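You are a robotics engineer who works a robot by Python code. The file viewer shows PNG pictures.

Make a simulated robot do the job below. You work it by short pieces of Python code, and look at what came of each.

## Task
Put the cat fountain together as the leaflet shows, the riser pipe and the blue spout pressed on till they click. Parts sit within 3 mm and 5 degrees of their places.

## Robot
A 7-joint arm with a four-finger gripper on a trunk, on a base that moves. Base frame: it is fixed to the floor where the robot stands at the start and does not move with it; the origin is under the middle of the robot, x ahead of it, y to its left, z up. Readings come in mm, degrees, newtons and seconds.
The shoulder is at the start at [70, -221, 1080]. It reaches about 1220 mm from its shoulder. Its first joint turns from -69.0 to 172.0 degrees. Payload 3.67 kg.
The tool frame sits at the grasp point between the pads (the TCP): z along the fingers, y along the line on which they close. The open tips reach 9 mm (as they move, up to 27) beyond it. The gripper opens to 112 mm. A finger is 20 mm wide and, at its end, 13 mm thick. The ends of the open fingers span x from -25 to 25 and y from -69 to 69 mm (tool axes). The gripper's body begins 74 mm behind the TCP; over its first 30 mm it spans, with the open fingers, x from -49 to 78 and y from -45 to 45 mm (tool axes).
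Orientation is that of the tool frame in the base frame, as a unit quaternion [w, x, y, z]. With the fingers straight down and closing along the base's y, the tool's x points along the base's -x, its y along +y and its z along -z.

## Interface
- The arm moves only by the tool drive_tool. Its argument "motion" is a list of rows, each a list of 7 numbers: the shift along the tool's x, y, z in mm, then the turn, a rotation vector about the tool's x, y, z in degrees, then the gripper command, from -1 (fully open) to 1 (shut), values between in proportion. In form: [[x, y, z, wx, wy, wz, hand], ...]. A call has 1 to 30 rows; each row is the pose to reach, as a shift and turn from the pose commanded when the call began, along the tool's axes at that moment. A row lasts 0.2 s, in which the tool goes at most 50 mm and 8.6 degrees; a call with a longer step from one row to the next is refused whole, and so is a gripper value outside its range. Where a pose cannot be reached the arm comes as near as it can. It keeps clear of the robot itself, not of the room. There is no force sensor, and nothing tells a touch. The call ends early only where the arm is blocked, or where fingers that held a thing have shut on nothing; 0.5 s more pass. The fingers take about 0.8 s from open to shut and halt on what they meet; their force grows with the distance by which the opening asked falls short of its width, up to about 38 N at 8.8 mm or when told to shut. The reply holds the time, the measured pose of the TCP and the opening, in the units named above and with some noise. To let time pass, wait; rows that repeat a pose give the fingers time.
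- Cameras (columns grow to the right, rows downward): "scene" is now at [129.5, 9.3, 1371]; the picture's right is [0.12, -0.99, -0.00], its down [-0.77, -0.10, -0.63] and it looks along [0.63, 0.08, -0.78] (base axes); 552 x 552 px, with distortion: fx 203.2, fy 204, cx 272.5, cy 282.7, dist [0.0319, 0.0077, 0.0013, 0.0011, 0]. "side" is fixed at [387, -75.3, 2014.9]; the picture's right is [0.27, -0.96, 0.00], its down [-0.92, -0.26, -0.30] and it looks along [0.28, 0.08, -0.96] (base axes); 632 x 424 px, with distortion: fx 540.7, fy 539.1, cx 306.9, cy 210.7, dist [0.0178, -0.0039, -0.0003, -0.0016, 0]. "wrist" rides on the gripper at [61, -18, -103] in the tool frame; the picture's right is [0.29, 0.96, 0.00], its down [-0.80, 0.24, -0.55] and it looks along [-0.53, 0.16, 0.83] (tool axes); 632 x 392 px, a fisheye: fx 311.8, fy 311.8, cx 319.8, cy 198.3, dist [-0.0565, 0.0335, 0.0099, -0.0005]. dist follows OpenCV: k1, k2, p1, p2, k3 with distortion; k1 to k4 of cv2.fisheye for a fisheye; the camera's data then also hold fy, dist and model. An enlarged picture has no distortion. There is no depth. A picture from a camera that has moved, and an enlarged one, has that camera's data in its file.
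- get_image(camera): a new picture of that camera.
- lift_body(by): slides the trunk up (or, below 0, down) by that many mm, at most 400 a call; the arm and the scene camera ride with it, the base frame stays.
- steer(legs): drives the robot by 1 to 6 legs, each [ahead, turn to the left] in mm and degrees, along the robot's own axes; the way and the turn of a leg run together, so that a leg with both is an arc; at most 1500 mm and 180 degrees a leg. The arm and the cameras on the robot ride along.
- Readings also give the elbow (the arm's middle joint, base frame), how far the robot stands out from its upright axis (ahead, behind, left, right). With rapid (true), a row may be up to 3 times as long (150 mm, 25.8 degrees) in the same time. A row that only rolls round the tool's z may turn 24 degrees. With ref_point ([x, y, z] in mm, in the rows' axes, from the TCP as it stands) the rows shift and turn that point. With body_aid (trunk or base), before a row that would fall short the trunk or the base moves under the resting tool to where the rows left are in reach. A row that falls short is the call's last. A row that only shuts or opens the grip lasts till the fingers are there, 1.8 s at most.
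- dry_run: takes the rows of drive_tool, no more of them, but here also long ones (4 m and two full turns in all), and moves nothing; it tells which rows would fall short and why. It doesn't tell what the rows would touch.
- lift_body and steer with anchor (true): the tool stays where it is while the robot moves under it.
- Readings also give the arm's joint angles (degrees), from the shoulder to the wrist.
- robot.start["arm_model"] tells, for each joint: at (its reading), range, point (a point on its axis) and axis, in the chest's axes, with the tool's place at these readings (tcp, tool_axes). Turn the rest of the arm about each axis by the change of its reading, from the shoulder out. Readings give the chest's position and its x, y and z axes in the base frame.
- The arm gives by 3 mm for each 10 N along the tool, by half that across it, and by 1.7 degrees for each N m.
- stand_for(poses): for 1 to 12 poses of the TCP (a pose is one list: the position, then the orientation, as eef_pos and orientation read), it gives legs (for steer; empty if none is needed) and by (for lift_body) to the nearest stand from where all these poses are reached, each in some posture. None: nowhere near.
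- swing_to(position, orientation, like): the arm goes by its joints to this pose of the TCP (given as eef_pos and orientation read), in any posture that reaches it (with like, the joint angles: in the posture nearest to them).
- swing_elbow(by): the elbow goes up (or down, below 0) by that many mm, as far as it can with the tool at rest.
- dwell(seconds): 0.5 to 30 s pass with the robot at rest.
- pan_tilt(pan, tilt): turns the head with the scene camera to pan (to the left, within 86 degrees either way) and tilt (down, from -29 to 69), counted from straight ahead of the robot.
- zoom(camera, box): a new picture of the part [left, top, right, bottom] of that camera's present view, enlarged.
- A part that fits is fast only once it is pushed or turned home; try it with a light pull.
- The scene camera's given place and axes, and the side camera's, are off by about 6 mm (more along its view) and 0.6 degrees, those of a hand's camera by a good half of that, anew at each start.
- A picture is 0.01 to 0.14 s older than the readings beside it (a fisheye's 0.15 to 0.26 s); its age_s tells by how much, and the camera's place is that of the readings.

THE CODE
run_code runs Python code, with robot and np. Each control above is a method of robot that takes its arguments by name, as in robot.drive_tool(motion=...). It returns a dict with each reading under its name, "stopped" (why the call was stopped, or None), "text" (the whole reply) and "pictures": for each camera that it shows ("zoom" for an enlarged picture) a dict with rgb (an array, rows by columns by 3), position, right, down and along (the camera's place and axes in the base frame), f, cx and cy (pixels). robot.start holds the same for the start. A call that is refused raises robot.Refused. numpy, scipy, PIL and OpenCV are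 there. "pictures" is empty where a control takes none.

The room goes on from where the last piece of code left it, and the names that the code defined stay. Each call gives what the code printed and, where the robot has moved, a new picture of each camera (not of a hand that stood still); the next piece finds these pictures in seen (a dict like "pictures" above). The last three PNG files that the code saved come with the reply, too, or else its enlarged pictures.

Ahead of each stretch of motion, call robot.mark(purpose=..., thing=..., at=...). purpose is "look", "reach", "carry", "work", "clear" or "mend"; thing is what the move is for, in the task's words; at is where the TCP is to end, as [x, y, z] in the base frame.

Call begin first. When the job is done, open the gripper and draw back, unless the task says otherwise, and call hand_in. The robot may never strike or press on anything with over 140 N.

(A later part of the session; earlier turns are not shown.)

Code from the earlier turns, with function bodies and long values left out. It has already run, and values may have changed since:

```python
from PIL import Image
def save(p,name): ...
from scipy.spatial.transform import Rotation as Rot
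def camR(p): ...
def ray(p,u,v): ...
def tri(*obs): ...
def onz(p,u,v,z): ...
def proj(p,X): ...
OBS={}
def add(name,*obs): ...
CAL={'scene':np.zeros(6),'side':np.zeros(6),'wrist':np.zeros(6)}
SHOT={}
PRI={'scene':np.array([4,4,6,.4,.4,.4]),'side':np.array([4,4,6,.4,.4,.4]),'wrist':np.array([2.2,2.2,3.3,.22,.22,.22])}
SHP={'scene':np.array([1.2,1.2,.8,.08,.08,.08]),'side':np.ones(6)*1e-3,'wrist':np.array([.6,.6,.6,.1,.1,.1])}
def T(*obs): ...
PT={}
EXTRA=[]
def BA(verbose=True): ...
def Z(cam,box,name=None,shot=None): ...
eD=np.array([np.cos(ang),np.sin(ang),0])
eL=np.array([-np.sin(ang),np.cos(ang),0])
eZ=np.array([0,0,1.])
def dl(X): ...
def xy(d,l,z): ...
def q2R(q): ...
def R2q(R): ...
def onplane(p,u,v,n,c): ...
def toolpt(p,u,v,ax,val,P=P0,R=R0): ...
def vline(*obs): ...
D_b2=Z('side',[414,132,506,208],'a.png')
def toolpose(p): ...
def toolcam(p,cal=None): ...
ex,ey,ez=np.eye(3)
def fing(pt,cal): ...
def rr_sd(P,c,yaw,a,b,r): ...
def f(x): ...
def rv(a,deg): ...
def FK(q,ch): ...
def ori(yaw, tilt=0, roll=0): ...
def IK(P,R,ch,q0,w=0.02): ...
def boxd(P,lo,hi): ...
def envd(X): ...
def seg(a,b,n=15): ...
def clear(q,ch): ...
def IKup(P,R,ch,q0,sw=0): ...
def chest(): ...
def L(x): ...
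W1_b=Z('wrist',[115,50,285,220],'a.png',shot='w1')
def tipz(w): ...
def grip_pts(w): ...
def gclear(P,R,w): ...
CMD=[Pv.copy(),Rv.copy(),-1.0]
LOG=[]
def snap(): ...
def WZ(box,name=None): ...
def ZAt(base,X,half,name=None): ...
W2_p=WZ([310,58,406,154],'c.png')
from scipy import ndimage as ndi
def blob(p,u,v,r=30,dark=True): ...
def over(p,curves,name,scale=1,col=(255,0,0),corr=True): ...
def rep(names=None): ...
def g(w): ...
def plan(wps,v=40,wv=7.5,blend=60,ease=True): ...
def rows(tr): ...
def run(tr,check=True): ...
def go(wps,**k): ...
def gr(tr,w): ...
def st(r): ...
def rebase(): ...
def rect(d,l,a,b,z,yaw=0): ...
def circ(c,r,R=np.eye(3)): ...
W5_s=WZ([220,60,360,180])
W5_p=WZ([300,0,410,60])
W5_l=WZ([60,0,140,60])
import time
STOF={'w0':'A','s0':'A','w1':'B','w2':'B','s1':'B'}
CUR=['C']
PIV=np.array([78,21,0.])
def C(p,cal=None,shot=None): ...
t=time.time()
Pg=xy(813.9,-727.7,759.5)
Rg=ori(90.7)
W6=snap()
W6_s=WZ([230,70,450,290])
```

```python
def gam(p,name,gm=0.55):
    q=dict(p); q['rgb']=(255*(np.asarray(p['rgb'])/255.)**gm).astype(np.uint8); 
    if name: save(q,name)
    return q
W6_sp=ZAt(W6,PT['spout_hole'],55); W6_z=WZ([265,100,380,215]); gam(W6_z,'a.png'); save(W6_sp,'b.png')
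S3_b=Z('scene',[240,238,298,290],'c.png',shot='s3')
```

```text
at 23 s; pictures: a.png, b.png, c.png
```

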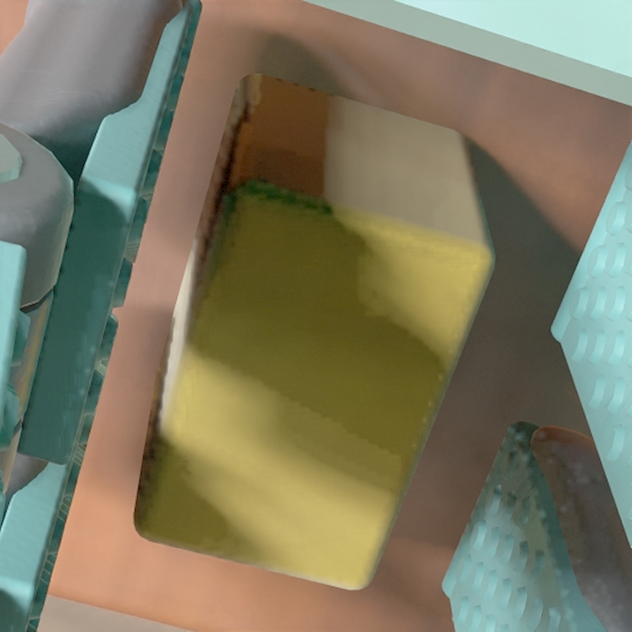

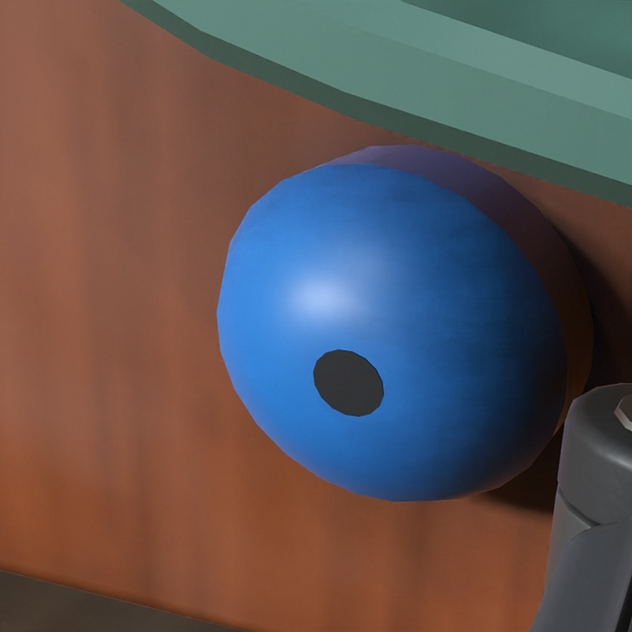

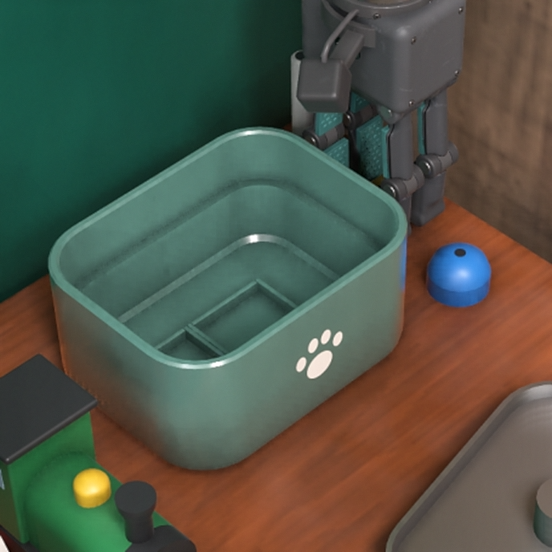

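```python
add('spout_hole',(W6_sp,*blob(W6_sp,348,383,50))); add('spFR',(W6_z,132,537)); add('spBR',(W6_z,367,592)); W6_sp['sig']=2; W6_z['sig']=3
add('spBL',(W6_z,498,252),(W5_s,583,351),(D_b2,534,165))
BA(False); rep(['pipe_top','spout_hole','spFR','spBR','spBL','pkBL','pkBR','pkFL','pkFR','nozzle','label0','dot0']); print(SHOT)
tc=toolcam(W6_z)
zz=toolpose(W6)[0][2]+SHOT['w7'][2]-PT['spFR'][2]
for uv in [(132,537),(367,592),(498,252)]: print(onplane(tc,*uv,ez,zz))
tc=toolcam(W6_s)
for uv in [(417,177),(374,273),(357,317),(321,396)]: print('pad R',onplane(tc,*uv,ey,19))
print('pad L',onplane(tc,204,110,ez,27), 'knuckles',onplane(tc,75,178,ex,25.5),onplane(tc,579,320,ex,25.5))
r=run(gr([],14)); W7=snap(); W7_z=WZ([245,80,415,250]); gam(W7_z,'a.png');
```

```text
cost 56.255984337216766 145
scene [-1.45  1.4  12.33 -0.01 -0.53  0.2 ] [2.26 2.06 2.24 0.14 0.13 0.13]
side [-0.39  0.    3.02 -0.47  0.2   0.22] [2.43 2.79 3.09 0.12 0.1  0.11]
wrist [-2.68  1.67 -3.54 -0.06 -0.05 -0.1 ] [0.37 0.54 1.07 0.1  0.09 0.07]
stA [-0.31  0.07 -0.05  0.01  0.   -0.04] [1.71 1.61 0.3  0.02 0.02 0.12]
stB [-0.3  -0.26  0.02 -0.   -0.    0.05] [1.13 1.48 0.29 0.02 0.02 0.09]
pipe_top [ 881.9 -728.9  809.7] [0.3, 0.8, 0.9]
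spout_hole [ 744.8 -724.1  742.6] [1.2, 1.2, 0.3, 0.6, 1.3, 1.2]
spFR [ 802.2 -746.4  746.9] [1.9, 2.6, 1.1, 0.3, 0.4, 4.5]
spBR [ 823.6 -746.1  746.8] [0.5, 1.5, 0.6, 2.3]
spBL [ 823.2 -711.7  746. ] [1.1, 0.4, 0.4]
pkBL [ 819.6 -549.2  729. ] [1.6, 0.9, 3.1]
pkBR [ 818.6 -629.3  728.9] [5.1, 0.8, 4.6]
pkFL [ 780.9 -549.1  729. ] [1.9, 2.1, 2.5]
pkFR [ 782.  -629.6  729. ] [3.9, 1.5, 2.1]
nozzle [ 528.7 -217.9  756.4] [0.3, 0.4]
label0 [ 532.3 -202.1  748. ] [0.9, 1.1]
dot0 [591.9 358.1 724.4] [0.5, 0.3]
{'s0': array([ 0.2 ,  0.16, -0.21,  0.02,  0.  ,  0.01]), 'd': array([ 0.,  0., -0., -0.,  0., -0.]), 'w0': array([-0.12, -0.06, -0.16,  0.07,  0.04,  0.  ]), 'w1': array([-0.51, -0.43,  0.54, -0.04,  0.04,  0.04]), 'w2': array([ 0.48,  0.4 , -0.42,  0.03, -0.02, -0.03]), 'w6': array([-0.25, -1.49,  0.41, -0.1 , -0.01,  0.  ]), 'w7': array([ 0.3 ,  1.49, -0.12,  0.06, -0.01, -0.01])}
[-19.76 -12.53  14.23]
[-19.41   9.36  14.23]
[15.22  9.03 14.23]
pad R [24.78 19.   23.51]
pad R [ 5.45 19.   24.46]
pad R [-3.58 19.   23.34]
pad R [-23.57  19.    24.58]
pad L [ 24.16 -18.43  27.  ] knuckles [ 25.5  -31.41 -19.73] [ 25.5   32.81 -19.56]
stop: None | tcp dl [ 813.2 -728.4  762.4] w 23.3 q [106.  25. -12.  65.   7. -40.  50.] elbow [ 551. -514. 1328.] t 23.6 chest [77.8, 20.9, 1228.9] [0.0005, -0.0007, 1.0]
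w8 cmd [ 813.9 -727.7  759.5] cam-cmd [-0.1  0.1  3.1] [-0.11 -0.02  0.1 ] eef-cmd [-0.7 -0.7  2.9] [-0.07  0.09  0.05]
at 24 s; pictures: scene, wrist, side, a.png
```

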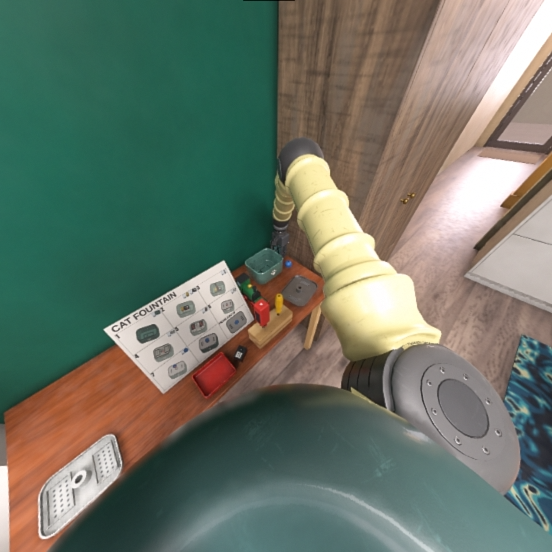

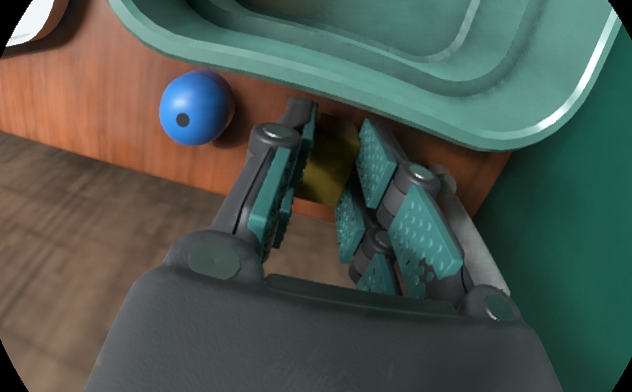

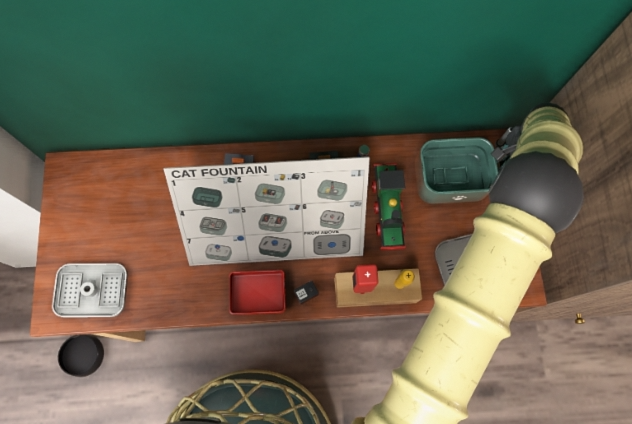

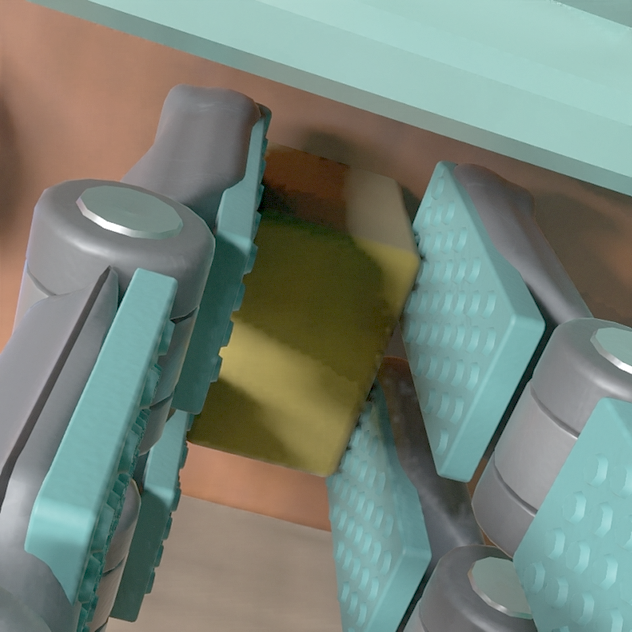

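```python
Pp=xy(798.1,-561,766)
robot.mark(purpose='carry',thing='yellow sponge',at=L(Pp))
tr=plan([(xy(813,-724,868),ori(92)),(xy(798.1,-575,875),ori(170)),(xy(798.1,-561,835),ori(180)),(xy(798.1,-561,786),ori(180))],v=35,wv=8,blend=35)
for P,R,gg in tr: print(np.round(dl(P)),gclear(P,R,22)['cab'],end='; ')
r=run(tr); W8=snap(); W8_z=WZ([245,60,425,240]); gam(W8_z,'a.png',.7); S8=Z('scene',[240,238,290,288],'b.png',shot='s8'); D8=Z('side',[414,132,506,208],'c.png')
```

```text
[ 814. -727.  777.] 32; [ 813. -726.  811.] 33; [ 813. -724.  845.] 35; [ 812. -711.  863.] 48; [ 811. -701.  868.] 56; [ 809. -687.  870.] 66; [ 808. -672.  870.] 77; [ 806. -657.  871.] 90; [ 805. -642.  872.] 104; [ 803. -627.  873.] 120; [ 802. -612.  873.] 136; [ 800. -598.  873.] 152; [ 799. -587.  871.] 167; [ 798. -570.  859.] 189; [ 798. -562.  827.] 201; [ 798. -561.  800.] 202; [ 798. -561.  786.] 202; stop: None | tcp dl [ 796.  -559.5  786.8] w 23.3 q [117.  26.   1.  86. -25. -30.  -8.] elbow [ 531. -510. 1410.] t 27.4 chest [77.9, 20.9, 1229.2] [0.0006, -0.0007, 1.0]
w9 cmd [ 798.1 -561.   786. ] cam-cmd [-0.9  1.4  1.3] [ 0.24 -0.28  0.04] eef-cmd [-2.1  1.5  0.8] [ 0.32 -0.17  0.05]
at 27 s; pictures: scene, wrist, side, a.png, b.png, c.png
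```

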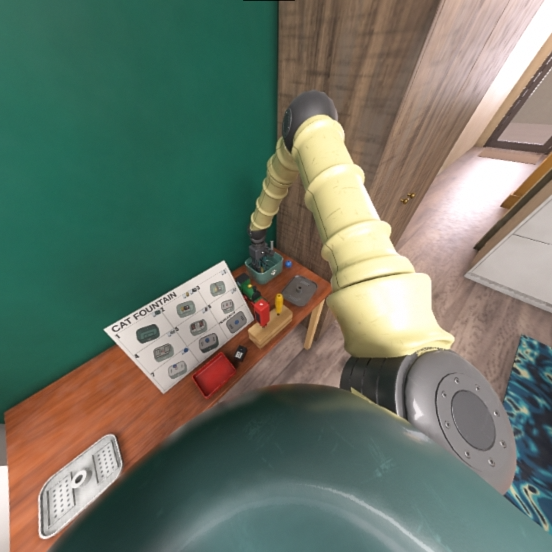

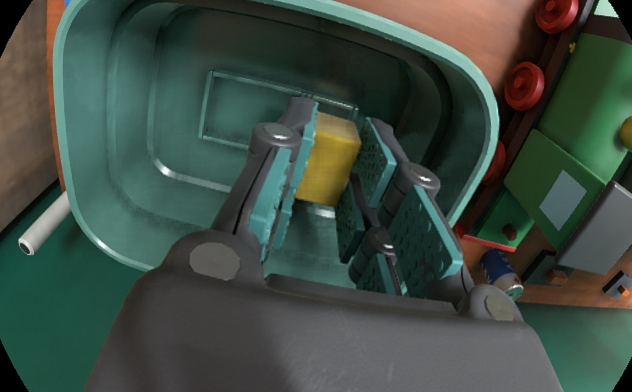

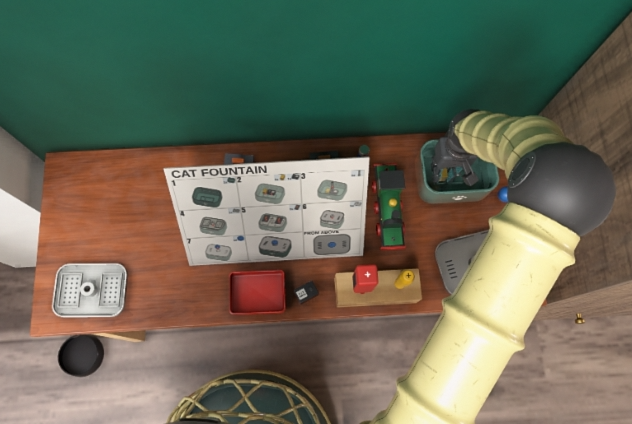

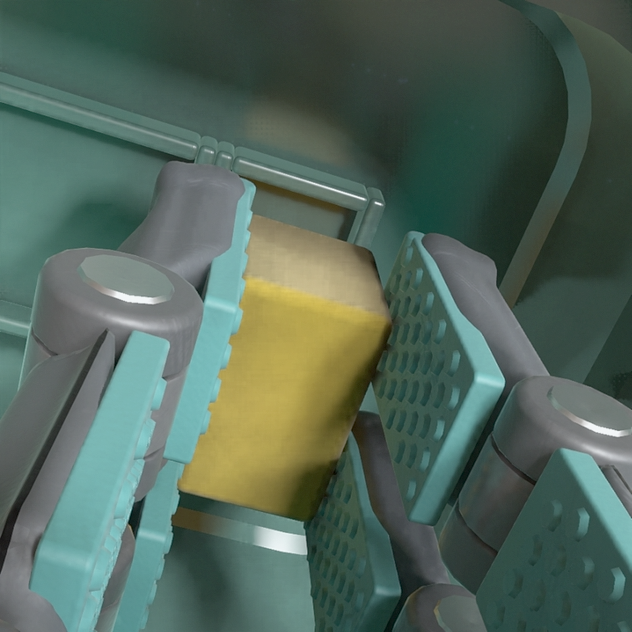

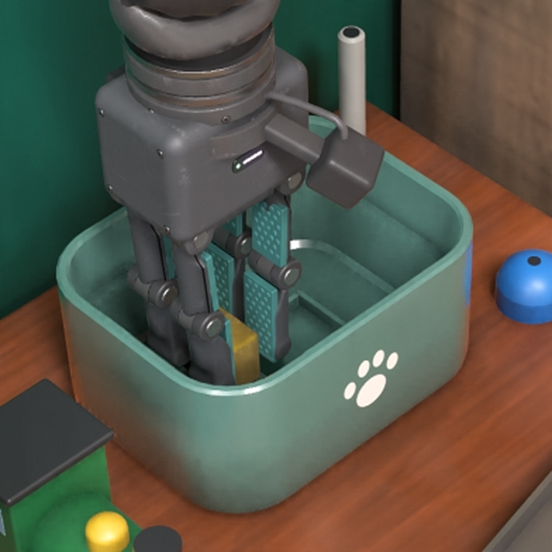

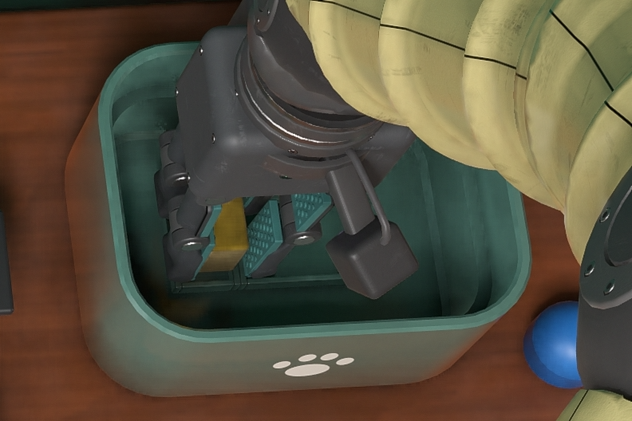

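```python
W8_p=WZ([190,55,290,155]); gam(W8_p,'a.png',.7); W8_t=WZ([5,180,90,265],'b.png'); W8_pads=WZ([500,240,632,310],'c.png')
```

```text
at 27 s; pictures: a.png, b.png, c.png
```

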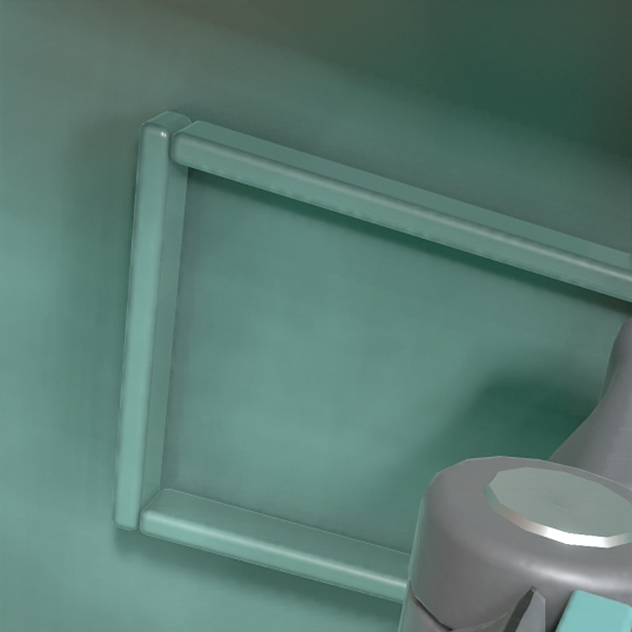

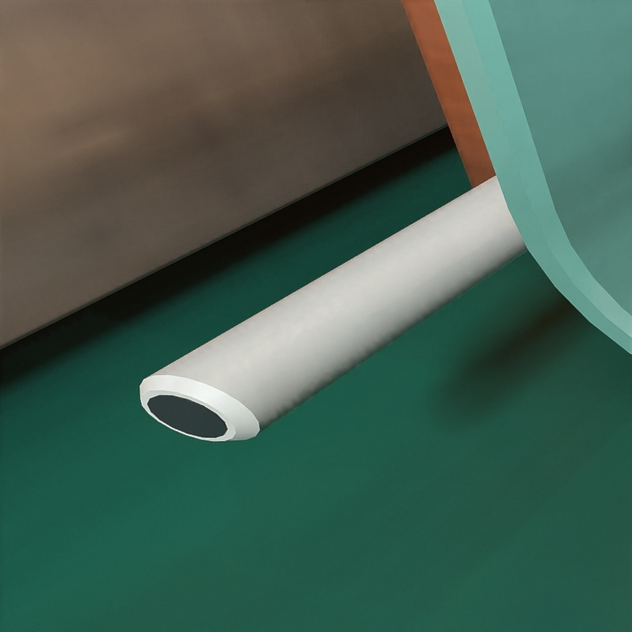

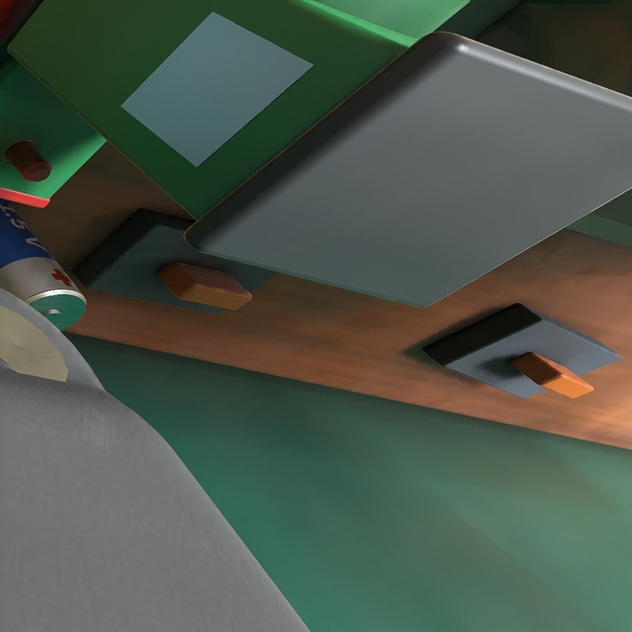

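```python
OBS['pkFR']=[(W8_p,173,148),(W2_p,85,440),(W5_p,148,152)]; OBS['pkBR']=[(W8_p,141,523),(W2_p,230,566),(W5_p,434,256)]
OBS['pkFL']=[(W8_z,365,201),(W2_p,381,107)]; OBS['pkBL']=[(W2_p,532,266),(D_b2,171,202)]
OBS['pkFs']=[(W8_z,237,160),(W2_p,287,207)]; OBS['pkFp']=[(W8_z,198,148),(W2_p,260,235)]
EXTRA.append(lambda pt,cal:np.array([pt[n][2]-pt['pkBL'][2] for n in ('pkFs','pkFp')])/0.2)
add('pipe_top',(W8_t,187,416)); W8_t['sig']=2; W8_p['sig']=2
BA(False); rep(['pipe_top','spout_hole','spFR','pkBL','pkBR','pkFL','pkFR','pkFs','pkFp','nozzle','label0','dot0']); print(SHOT)
tc=toolcam(W8_z)
for uv in [(392,322),(305,524),(371,249)]: print('sponge in tool',onplane(tc,*uv,ey,11))
print('floor',dl(onplane(C(W8_p),165,489,eL,dl(PT['pkBR'])[1])))
def intool(p,X):
    # world point -> tool frame, by this picture's corrected camera
    q=C(p); t=toolcam(p); return camR(t)@(camR(q).T@(np.array(X)-q['position']))+t['position']
def toolworld(p):
    q=C(p); t=toolcam(p); R=camR(q)@camR(t).T; return q['position']-R@t['position'],R
print('true tool',dl(toolworld(W8)[0]),'cmd',dl(CMD[0]))
```

```text
cost 46.2254771901698 147
scene [-1.96  0.12 12.48 -0.14 -0.52  0.2 ] [2.23 2.   2.14 0.14 0.13 0.13]
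side [-1.19  0.68  2.63 -0.44  0.21  0.28] [2.4  2.78 3.03 0.12 0.1  0.1 ]
wrist [-2.65  1.79 -3.53  0.   -0.06 -0.11] [0.33 0.51 0.89 0.09 0.09 0.07]
stA [-0.39  0.65 -0.04  0.    0.   -0.09] [1.67 1.53 0.3  0.02 0.02 0.11]
stB [-0.24  0.51 -0.03  0.    0.    0.01] [1.03 1.38 0.29 0.02 0.02 0.09]
pipe_top [ 883.2 -730.7  806.3] [0.8, 1.2, 1.1, 2.0]
spout_hole [ 744.7 -724.3  741.3] [1.0, 1.0, 0.1, 0.4, 1.0, 1.1]
spFR [ 802.4 -747.1  744.9] [1.4, 2.7, 1.1, 0.6, 0.3, 5.0]
pkBL [ 821.  -549.1  728.5] [0.9, 0.6]
pkBR [ 820.8 -629.6  728.5] [0.3, 0.1, 0.6]
pkFL [ 779.5 -548.9  728.5] [0.2, 0.8]
pkFR [ 780.4 -629.5  728.4] [0.6, 0.9, 0.5]
pkFs [ 779.3 -571.9  728.5] [0.3, 1.2]
pkFp [ 779.3 -578.6  728.5] [0.5, 2.2]
nozzle [ 528.7 -217.3  755.8] [0.3, 0.4]
label0 [ 532.3 -201.5  747.5] [0.9, 1.1]
dot0 [592.5 359.  723.8] [0.5, 0.4]
{'s0': array([ 0.28,  0.21, -0.18,  0.02,  0.01,  0.01]), 'd': array([-0.,  0., -0., -0.,  0., -0.]), 'w0': array([-0.17, -0.03, -0.12,  0.08,  0.05, -0.  ]), 'w1': array([-0.62, -0.35,  0.46,  0.  ,  0.06,  0.02]), 'w2': array([ 0.59,  0.4 , -0.66,  0.03, -0.02, -0.03]), 'w6': array([-0.15, -1.5 ,  0.22, -0.09, -0.02, -0.05]), 'w7': array([ 0.34,  1.55, -0.73,  0.07, -0.01, -0.01]), 'w9': array([-0.09, -0.21,  1.05, -0.07, -0.03,  0.11])}
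sponge in tool [15.58 11.   13.84]
sponge in tool [-20.92  11.    16.6 ]
sponge in tool [15.37 11.   42.62]
floor [ 819.87 -629.55  720.38]
true tool [ 797.04 -559.84  788.31] cmd [ 798.1 -561.   786. ]
at 27 s; pictures: none, as the robot has not moved
```

```python
CMD[0]=CMD[0]+xy(-0.9,1.1,1.9)
r=go([(xy(797.6,-560.5,776),ori(180)),(xy(797.6,-560.5,764.8),ori(180))],v=9,blend=5); W9=snap(); W9_z=WZ([245,60,425,240]); gam(W9_z,'a.png',.7); D9=Z('side',[425,160,470,195],'b.png')
```

```text
stop: None | tcp dl [ 799.3 -560.7  775.7] w 23.3 q [115.  26.   2.  85. -24. -30.  -8.] elbow [ 533. -511. 1396.] t 28.5 chest [75.8, 22.1, 1229.4] [-0.0022, 0.0002, 1.0]
w10 cmd [ 797.6 -560.5  764.8] cam-cmd [ 0.9  0.4 10.3] [ 0.23 -0.41  0.13] eef-cmd [ 1.7 -0.2 10.9] [ 0.17 -0.38  0.16]
at 29 s; pictures: scene, wrist, side, a.png, b.png
```

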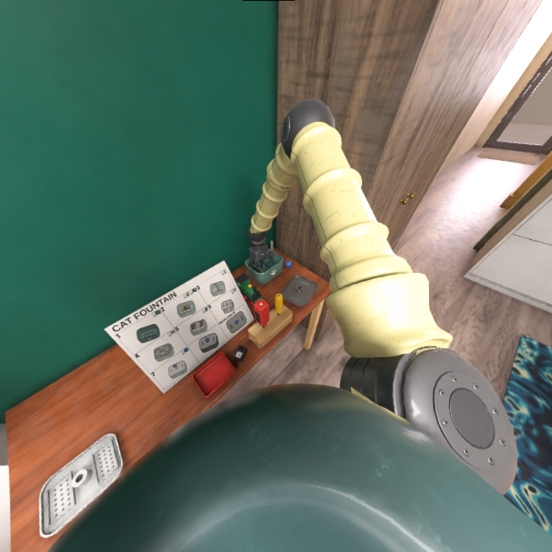

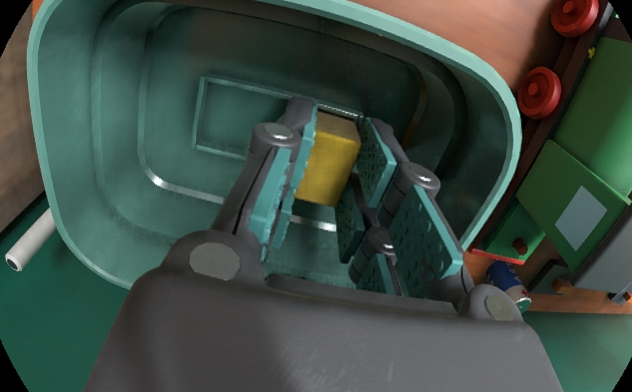

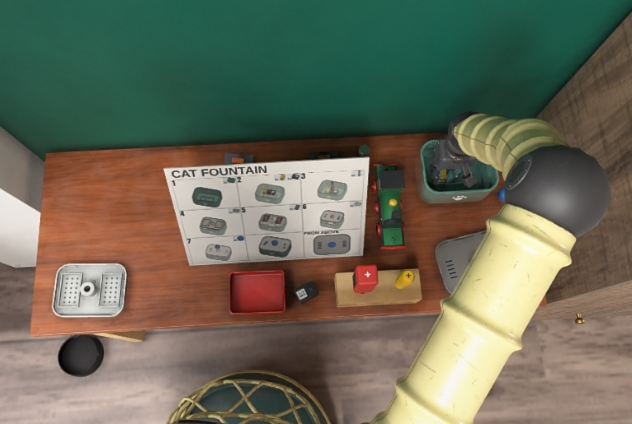

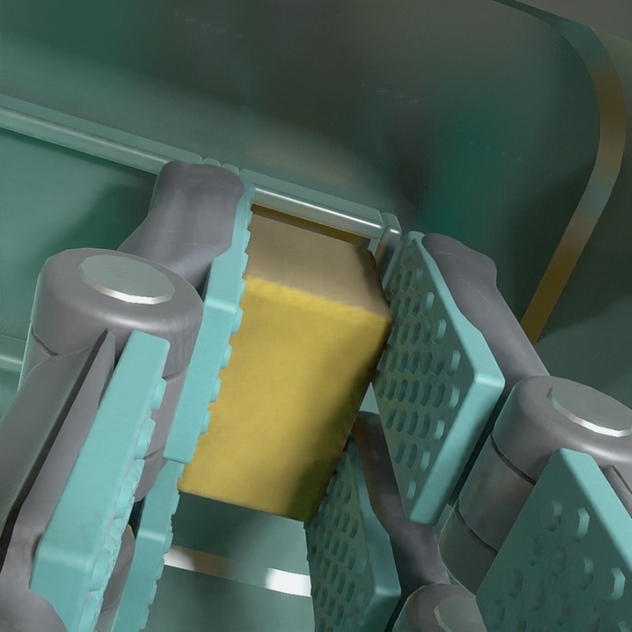

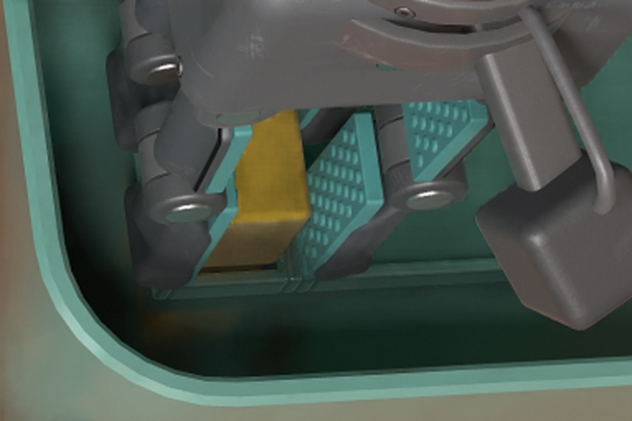

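```python
tc=toolcam(W9_z)
for uv in [(381,231),(252,189),(371,249),(255,215)]: print('in tool',onplane(tc,*uv,ez,42.6))
W9_p=WZ([180,60,290,170]); gam(W9_p,'a.png',.7); W9_f=WZ([305,90,375,160]); gam(W9_f,'b.png',.7); D9b=Z('side',[414,132,506,208]);
Image.fromarray(np.clip(128+2*(np.asarray(D9b['rgb']).astype(int)-np.asarray(D_b2['rgb'])),0,255).astype(np.uint8)).save('c.png')
```

```text
in tool [18.55 11.48 42.6 ]
in tool [18.96 -9.67 42.6 ]
in tool [15.38 11.   42.6 ]
in tool [15.26 -8.08 42.6 ]
at 29 s; pictures: a.png, b.png, c.png
```

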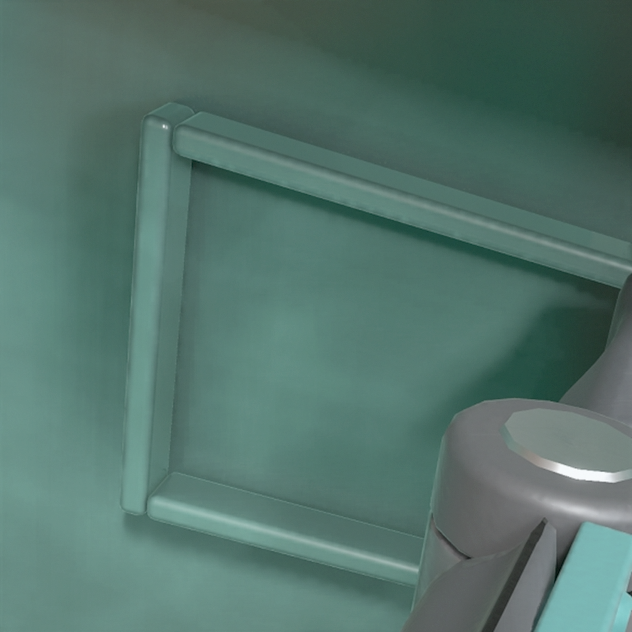

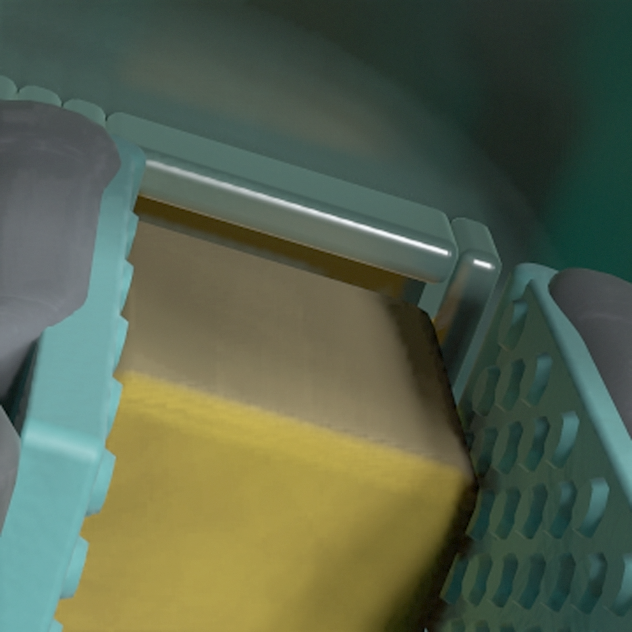

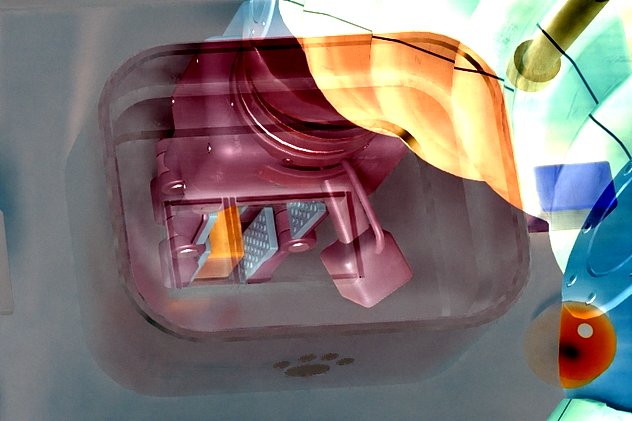

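```python
for z in (42.6,45,47):
    FR=onplane(toolcam(W9_p),175,140,ez,z); BR=onplane(toolcam(W9_p),148,508,ez,z); FL=onplane(toolcam(W9_f),453,267,ez,z); print(z,FR,BR,FL,np.linalg.norm(FR-FL),np.linalg.norm(FR-BR))
print(blob(D9b,306,370,30,False),blob(D_b2,306,370,30,False),blob(D8,306,370,30,False))
for p in (D_b2,D8,D9b):
    g_=np.asarray(p['rgb']).astype(float).min(2)[350:385,265:360]; m=np.clip(g_-170,0,30); print(ndi.center_of_mass(m))
save(D9b,'a.png'); S9=Z('scene',[240,238,290,288],'b.png',shot='s9')
```

```text
42.6 [ 18.24 -68.09  42.6 ] [-21.39 -68.23  42.6 ] [18.34 11.75 42.6 ] 79.84621933135432 39.625227501951436
45 [ 17.55 -68.85  45.  ] [-22.71 -68.99  45.  ] [17.65 12.28 45.  ] 81.13207449017615 40.26335794356227
47 [ 16.98 -69.48  47.  ] [-23.82 -69.63  47.  ] [17.08 12.72 47.  ] 82.20362045586103 40.79513331157131
(np.float64(306.6564885496183), np.float64(369.5852417302799)) (np.float64(306.7908163265306), np.float64(369.59183673469386)) (np.float64(306.7493670886076), np.float64(369.5898734177215))
(np.float64(14.87419894120925), np.float64(46.03250673353766))
(np.float64(14.74397617543543), np.float64(45.27434347080588))
(np.float64(14.63617600150108), np.float64(45.60268317853457))
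at 29 s; pictures: a.png, b.png
```

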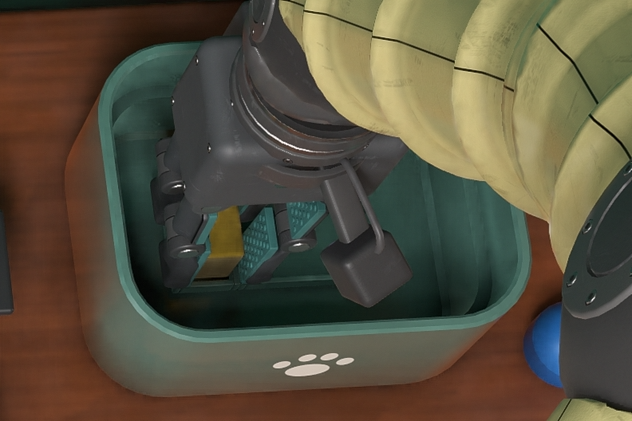

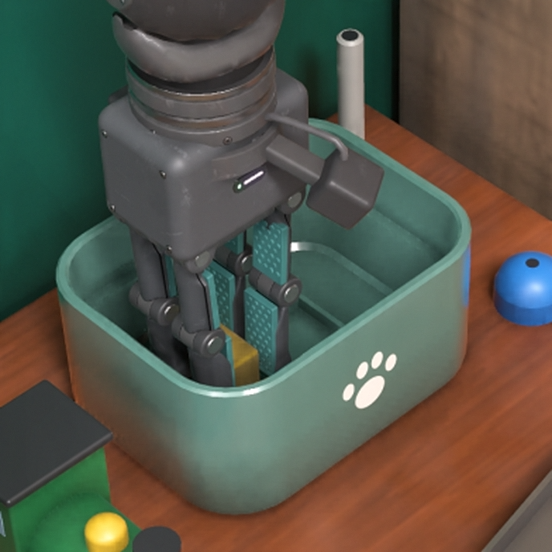

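```python
robot.mark(purpose='mend',thing='yellow sponge',at=L(xy(796.7,-560.3,768)))
R_=ori(180); gg=CMD[2]
r=run([(xy(797.6,-560.5,770),R_,gg),(xy(797.4,-560.4,775),R_,gg),(xy(796.9,-560.3,776.8),R_,gg),(xy(796.7,-560.3,777),R_,gg),(xy(796.7,-560.3,776.8),R_,gg)])
W10=snap(); W10_p=WZ([180,60,290,170]); gam(W10_p,'a.png',.7); W10_f=WZ([305,90,375,160]); gam(W10_f,'b.png',.7);
```

```text
stop: None | tcp dl [ 796.1 -562.7  777. ] w 23.3 q [116.  26.   1.  86. -24. -30.  -8.] elbow [ 534. -510. 1399.] t 29.9 chest [78.2, 20.9, 1229.0] [0.0003, -0.0006, 1.0]
w11 cmd [ 796.7 -560.3  776.8] cam-cmd [ 0.1 -2.6 -0.9] [ 0.1  -0.38  0.05] eef-cmd [-0.6 -2.4  0.2] [ 0.3  -0.28 -0.08]
at 30 s; pictures: scene, wrist, side, a.png, b.png
```

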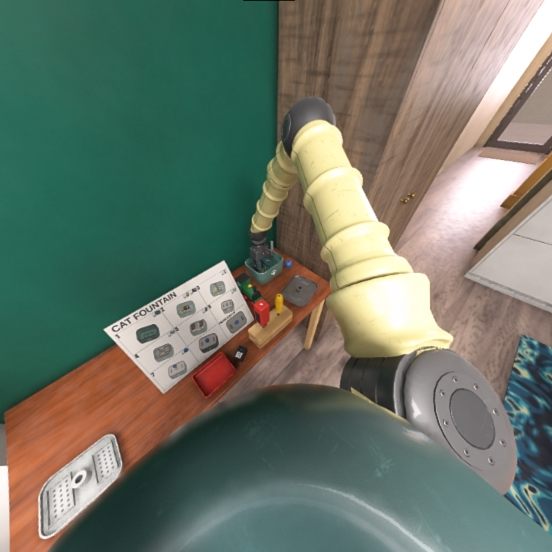

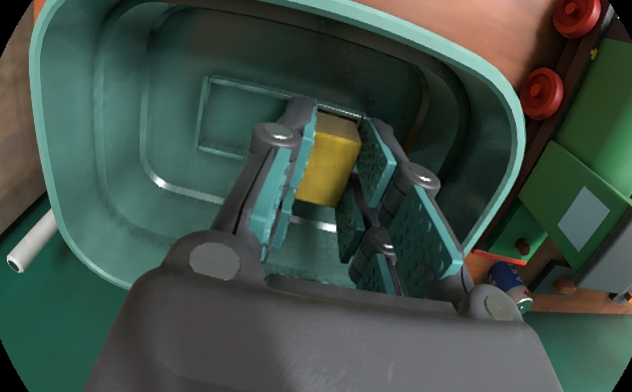

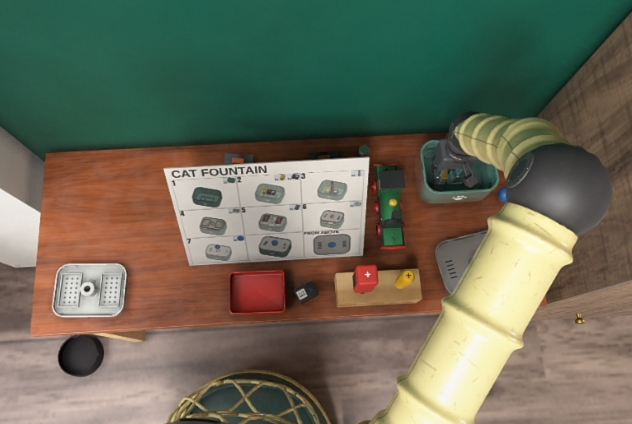

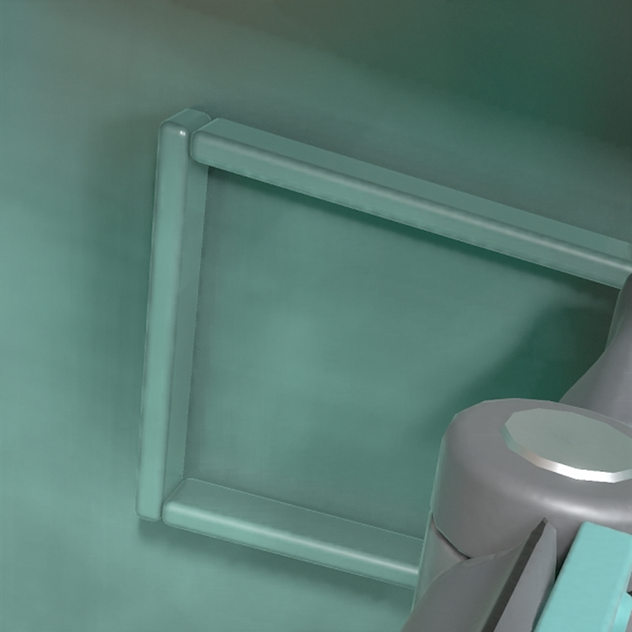

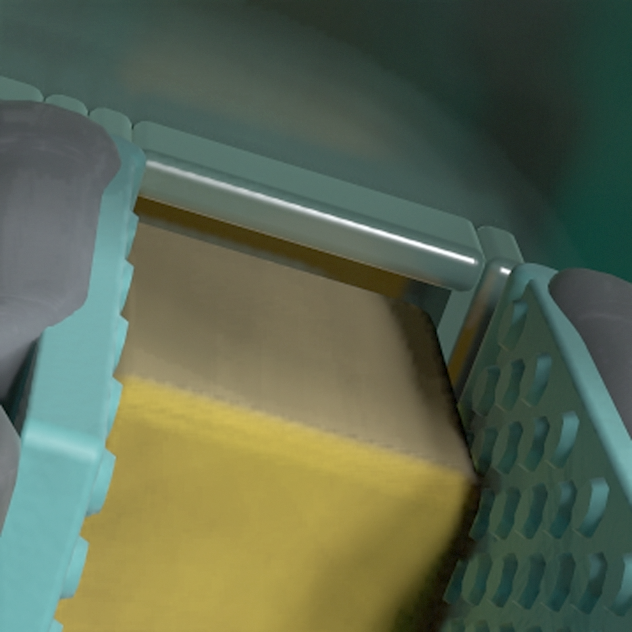

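```python
r=robot.dwell(seconds=0.5); st(r)
W10=snap(); W10_p=WZ([180,60,290,170]); gam(W10_p,'a.png',.7); W10_f=WZ([305,90,375,160]); gam(W10_f,'b.png',.7);  D10=Z('side',[425,160,470,195],'c.png')
```

```text
stop: None | tcp dl [ 796.1 -562.7  776.9] w 23.3 q [115.  26.   1.  86. -24. -30.  -8.] elbow [ 534. -510. 1399.] t 30.4 chest [78.3, 20.9, 1229.0] [0.0004, -0.0006, 1.0]
w12 cmd [ 796.7 -560.3  776.8] cam-cmd [ 0.1 -2.7 -0.9] [ 0.11 -0.36  0.05] eef-cmd [-0.6 -2.4  0.1] [ 0.3  -0.28 -0.08]
at 30 s; pictures: scene, wrist, side, a.png, b.png, c.png
```

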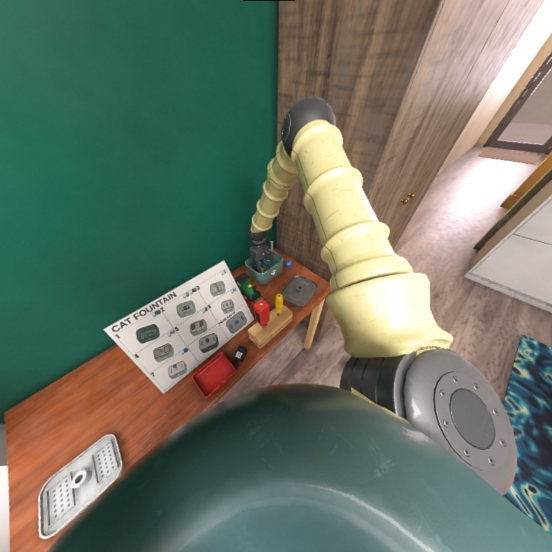

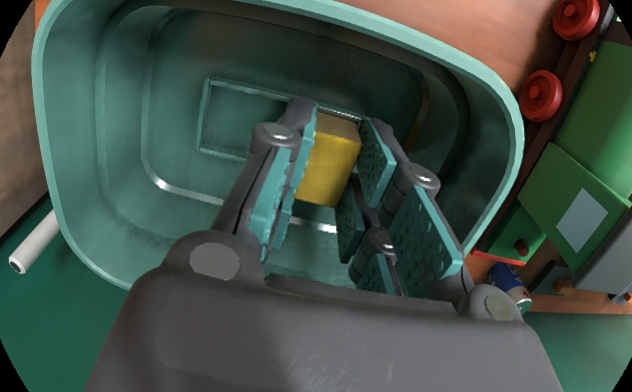

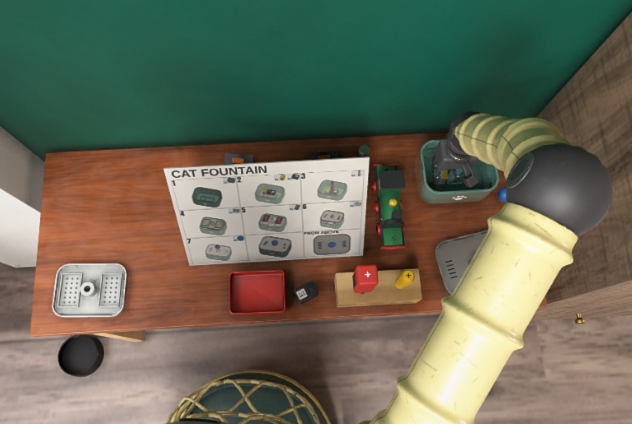

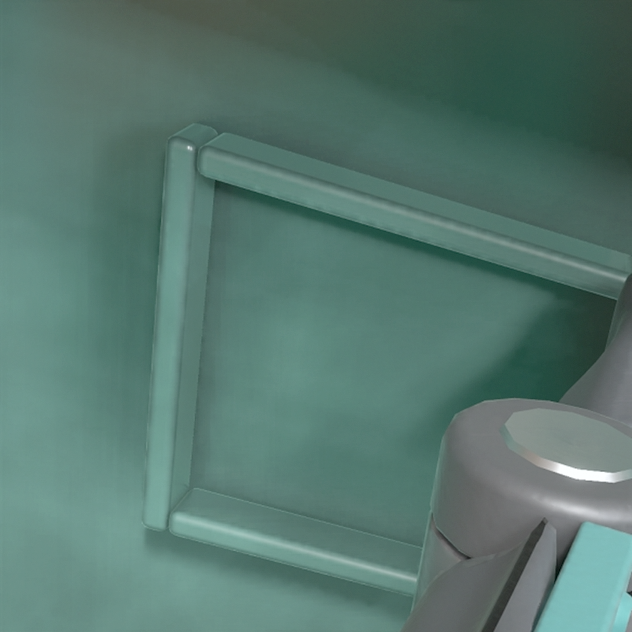

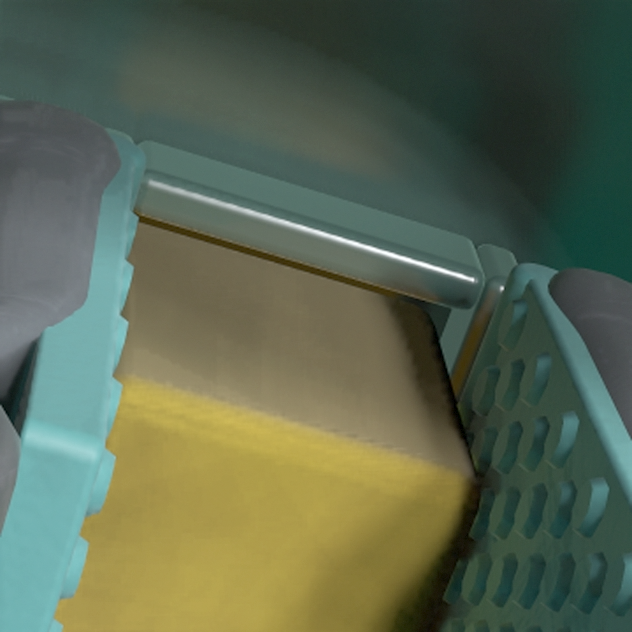

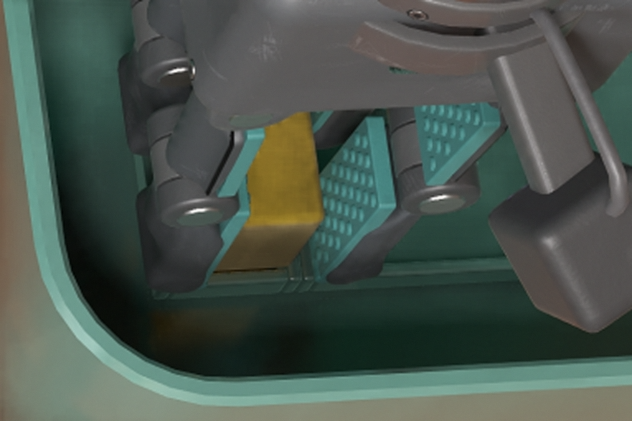

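```python
for z in (44,45,46):
    FR=onplane(toolcam(W10_p),198,160,ez,z); BR=onplane(toolcam(W10_p),170,524,ez,z); FL=onplane(toolcam(W10_f),480,293,ez,z); print(z,FR,BR,FL,np.linalg.norm(FR-FL),np.linalg.norm(FR-BR),'inner',onplane(toolcam(W10_f),300,260,ez,z+.5),onplane(toolcam(W10_f),140,190,ez,z))
tc=toolcam(W10_f)
print(onplane(tc,430,312,ez,43),onplane(tc,135,222,ez,43),onplane(tc,478,483,ez,15))
W10_z=WZ([280,150,380,230]); gam(W10_z,'a.png',.7); W10_k=WZ([240,90,450,230],'b.png')
```

```text
44 [ 16.63 -66.26  44.  ] [-23.42 -66.2   44.  ] [16.83 14.37 44.  ] 80.62870933962041 40.04574008909391 inner [15.35  2.47 44.5 ] [16.85 -8.85 44.  ]
45 [ 16.33 -66.56  45.  ] [-23.98 -66.5   45.  ] [16.53 14.6  45.  ] 81.16469775717445 40.311948652221524 inner [15.05  2.62 45.5 ] [16.56 -8.77 45.  ]
46 [ 16.04 -66.86  46.  ] [-24.54 -66.8   46.  ] [16.24 14.84 46.  ] 81.7006861747285 40.57815721534912 inner [14.74  2.78 46.5 ] [16.27 -8.69 46.  ]
[14.98 11.47 43.  ] [15.09 -8.65 43.  ] [15.2  11.36 15.  ]
at 30 s; pictures: a.png, b.png
```

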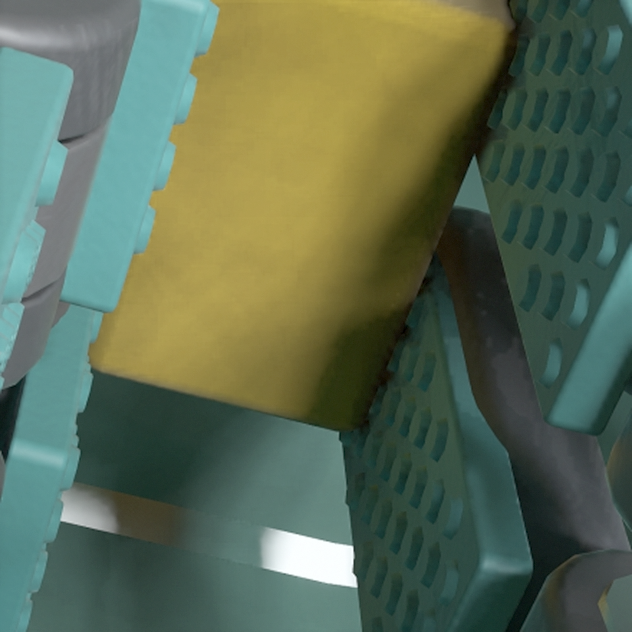

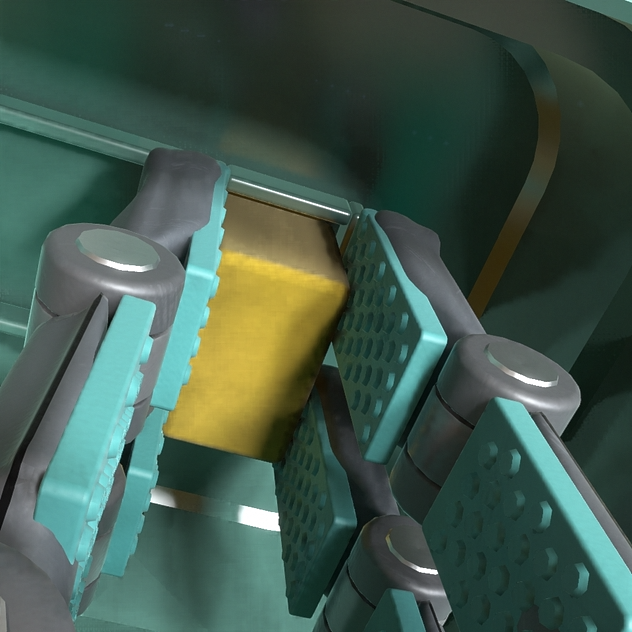

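```python
CMD[0]=CMD[0]+xy(-0.2,-2.5,-0.3)
d_,l_=797.4,-560.3
r=run([(xy(d_,l_,z),R_,gg) for z in (776.8,776.4,775,773,771.5,771.2)])
W11=snap(); W11_f=WZ([305,90,375,160]); gam(W11_f,'b.png',.7);  D10=Z('side',[425,160,470,195],'c.png')
```

```text
stop: None | tcp dl [ 797.  -559.5  776.4] w 23.3 q [115.  26.   1.  86. -24. -29.  -8.] elbow [ 532. -506. 1396.] t 31.9 chest [78.2, 21.7, 1230.5] [-0.0005, -0.0004, 1.0]
w13 cmd [ 797.4 -560.3  771.2] cam-cmd [ 0.2 -1.4  3.5] [-0.05 -0.52  0.08] eef-cmd [-0.4  0.8  5.2] [-0.08 -0.45  0.05]
at 32 s; pictures: scene, wrist, side, b.png, c.png
```

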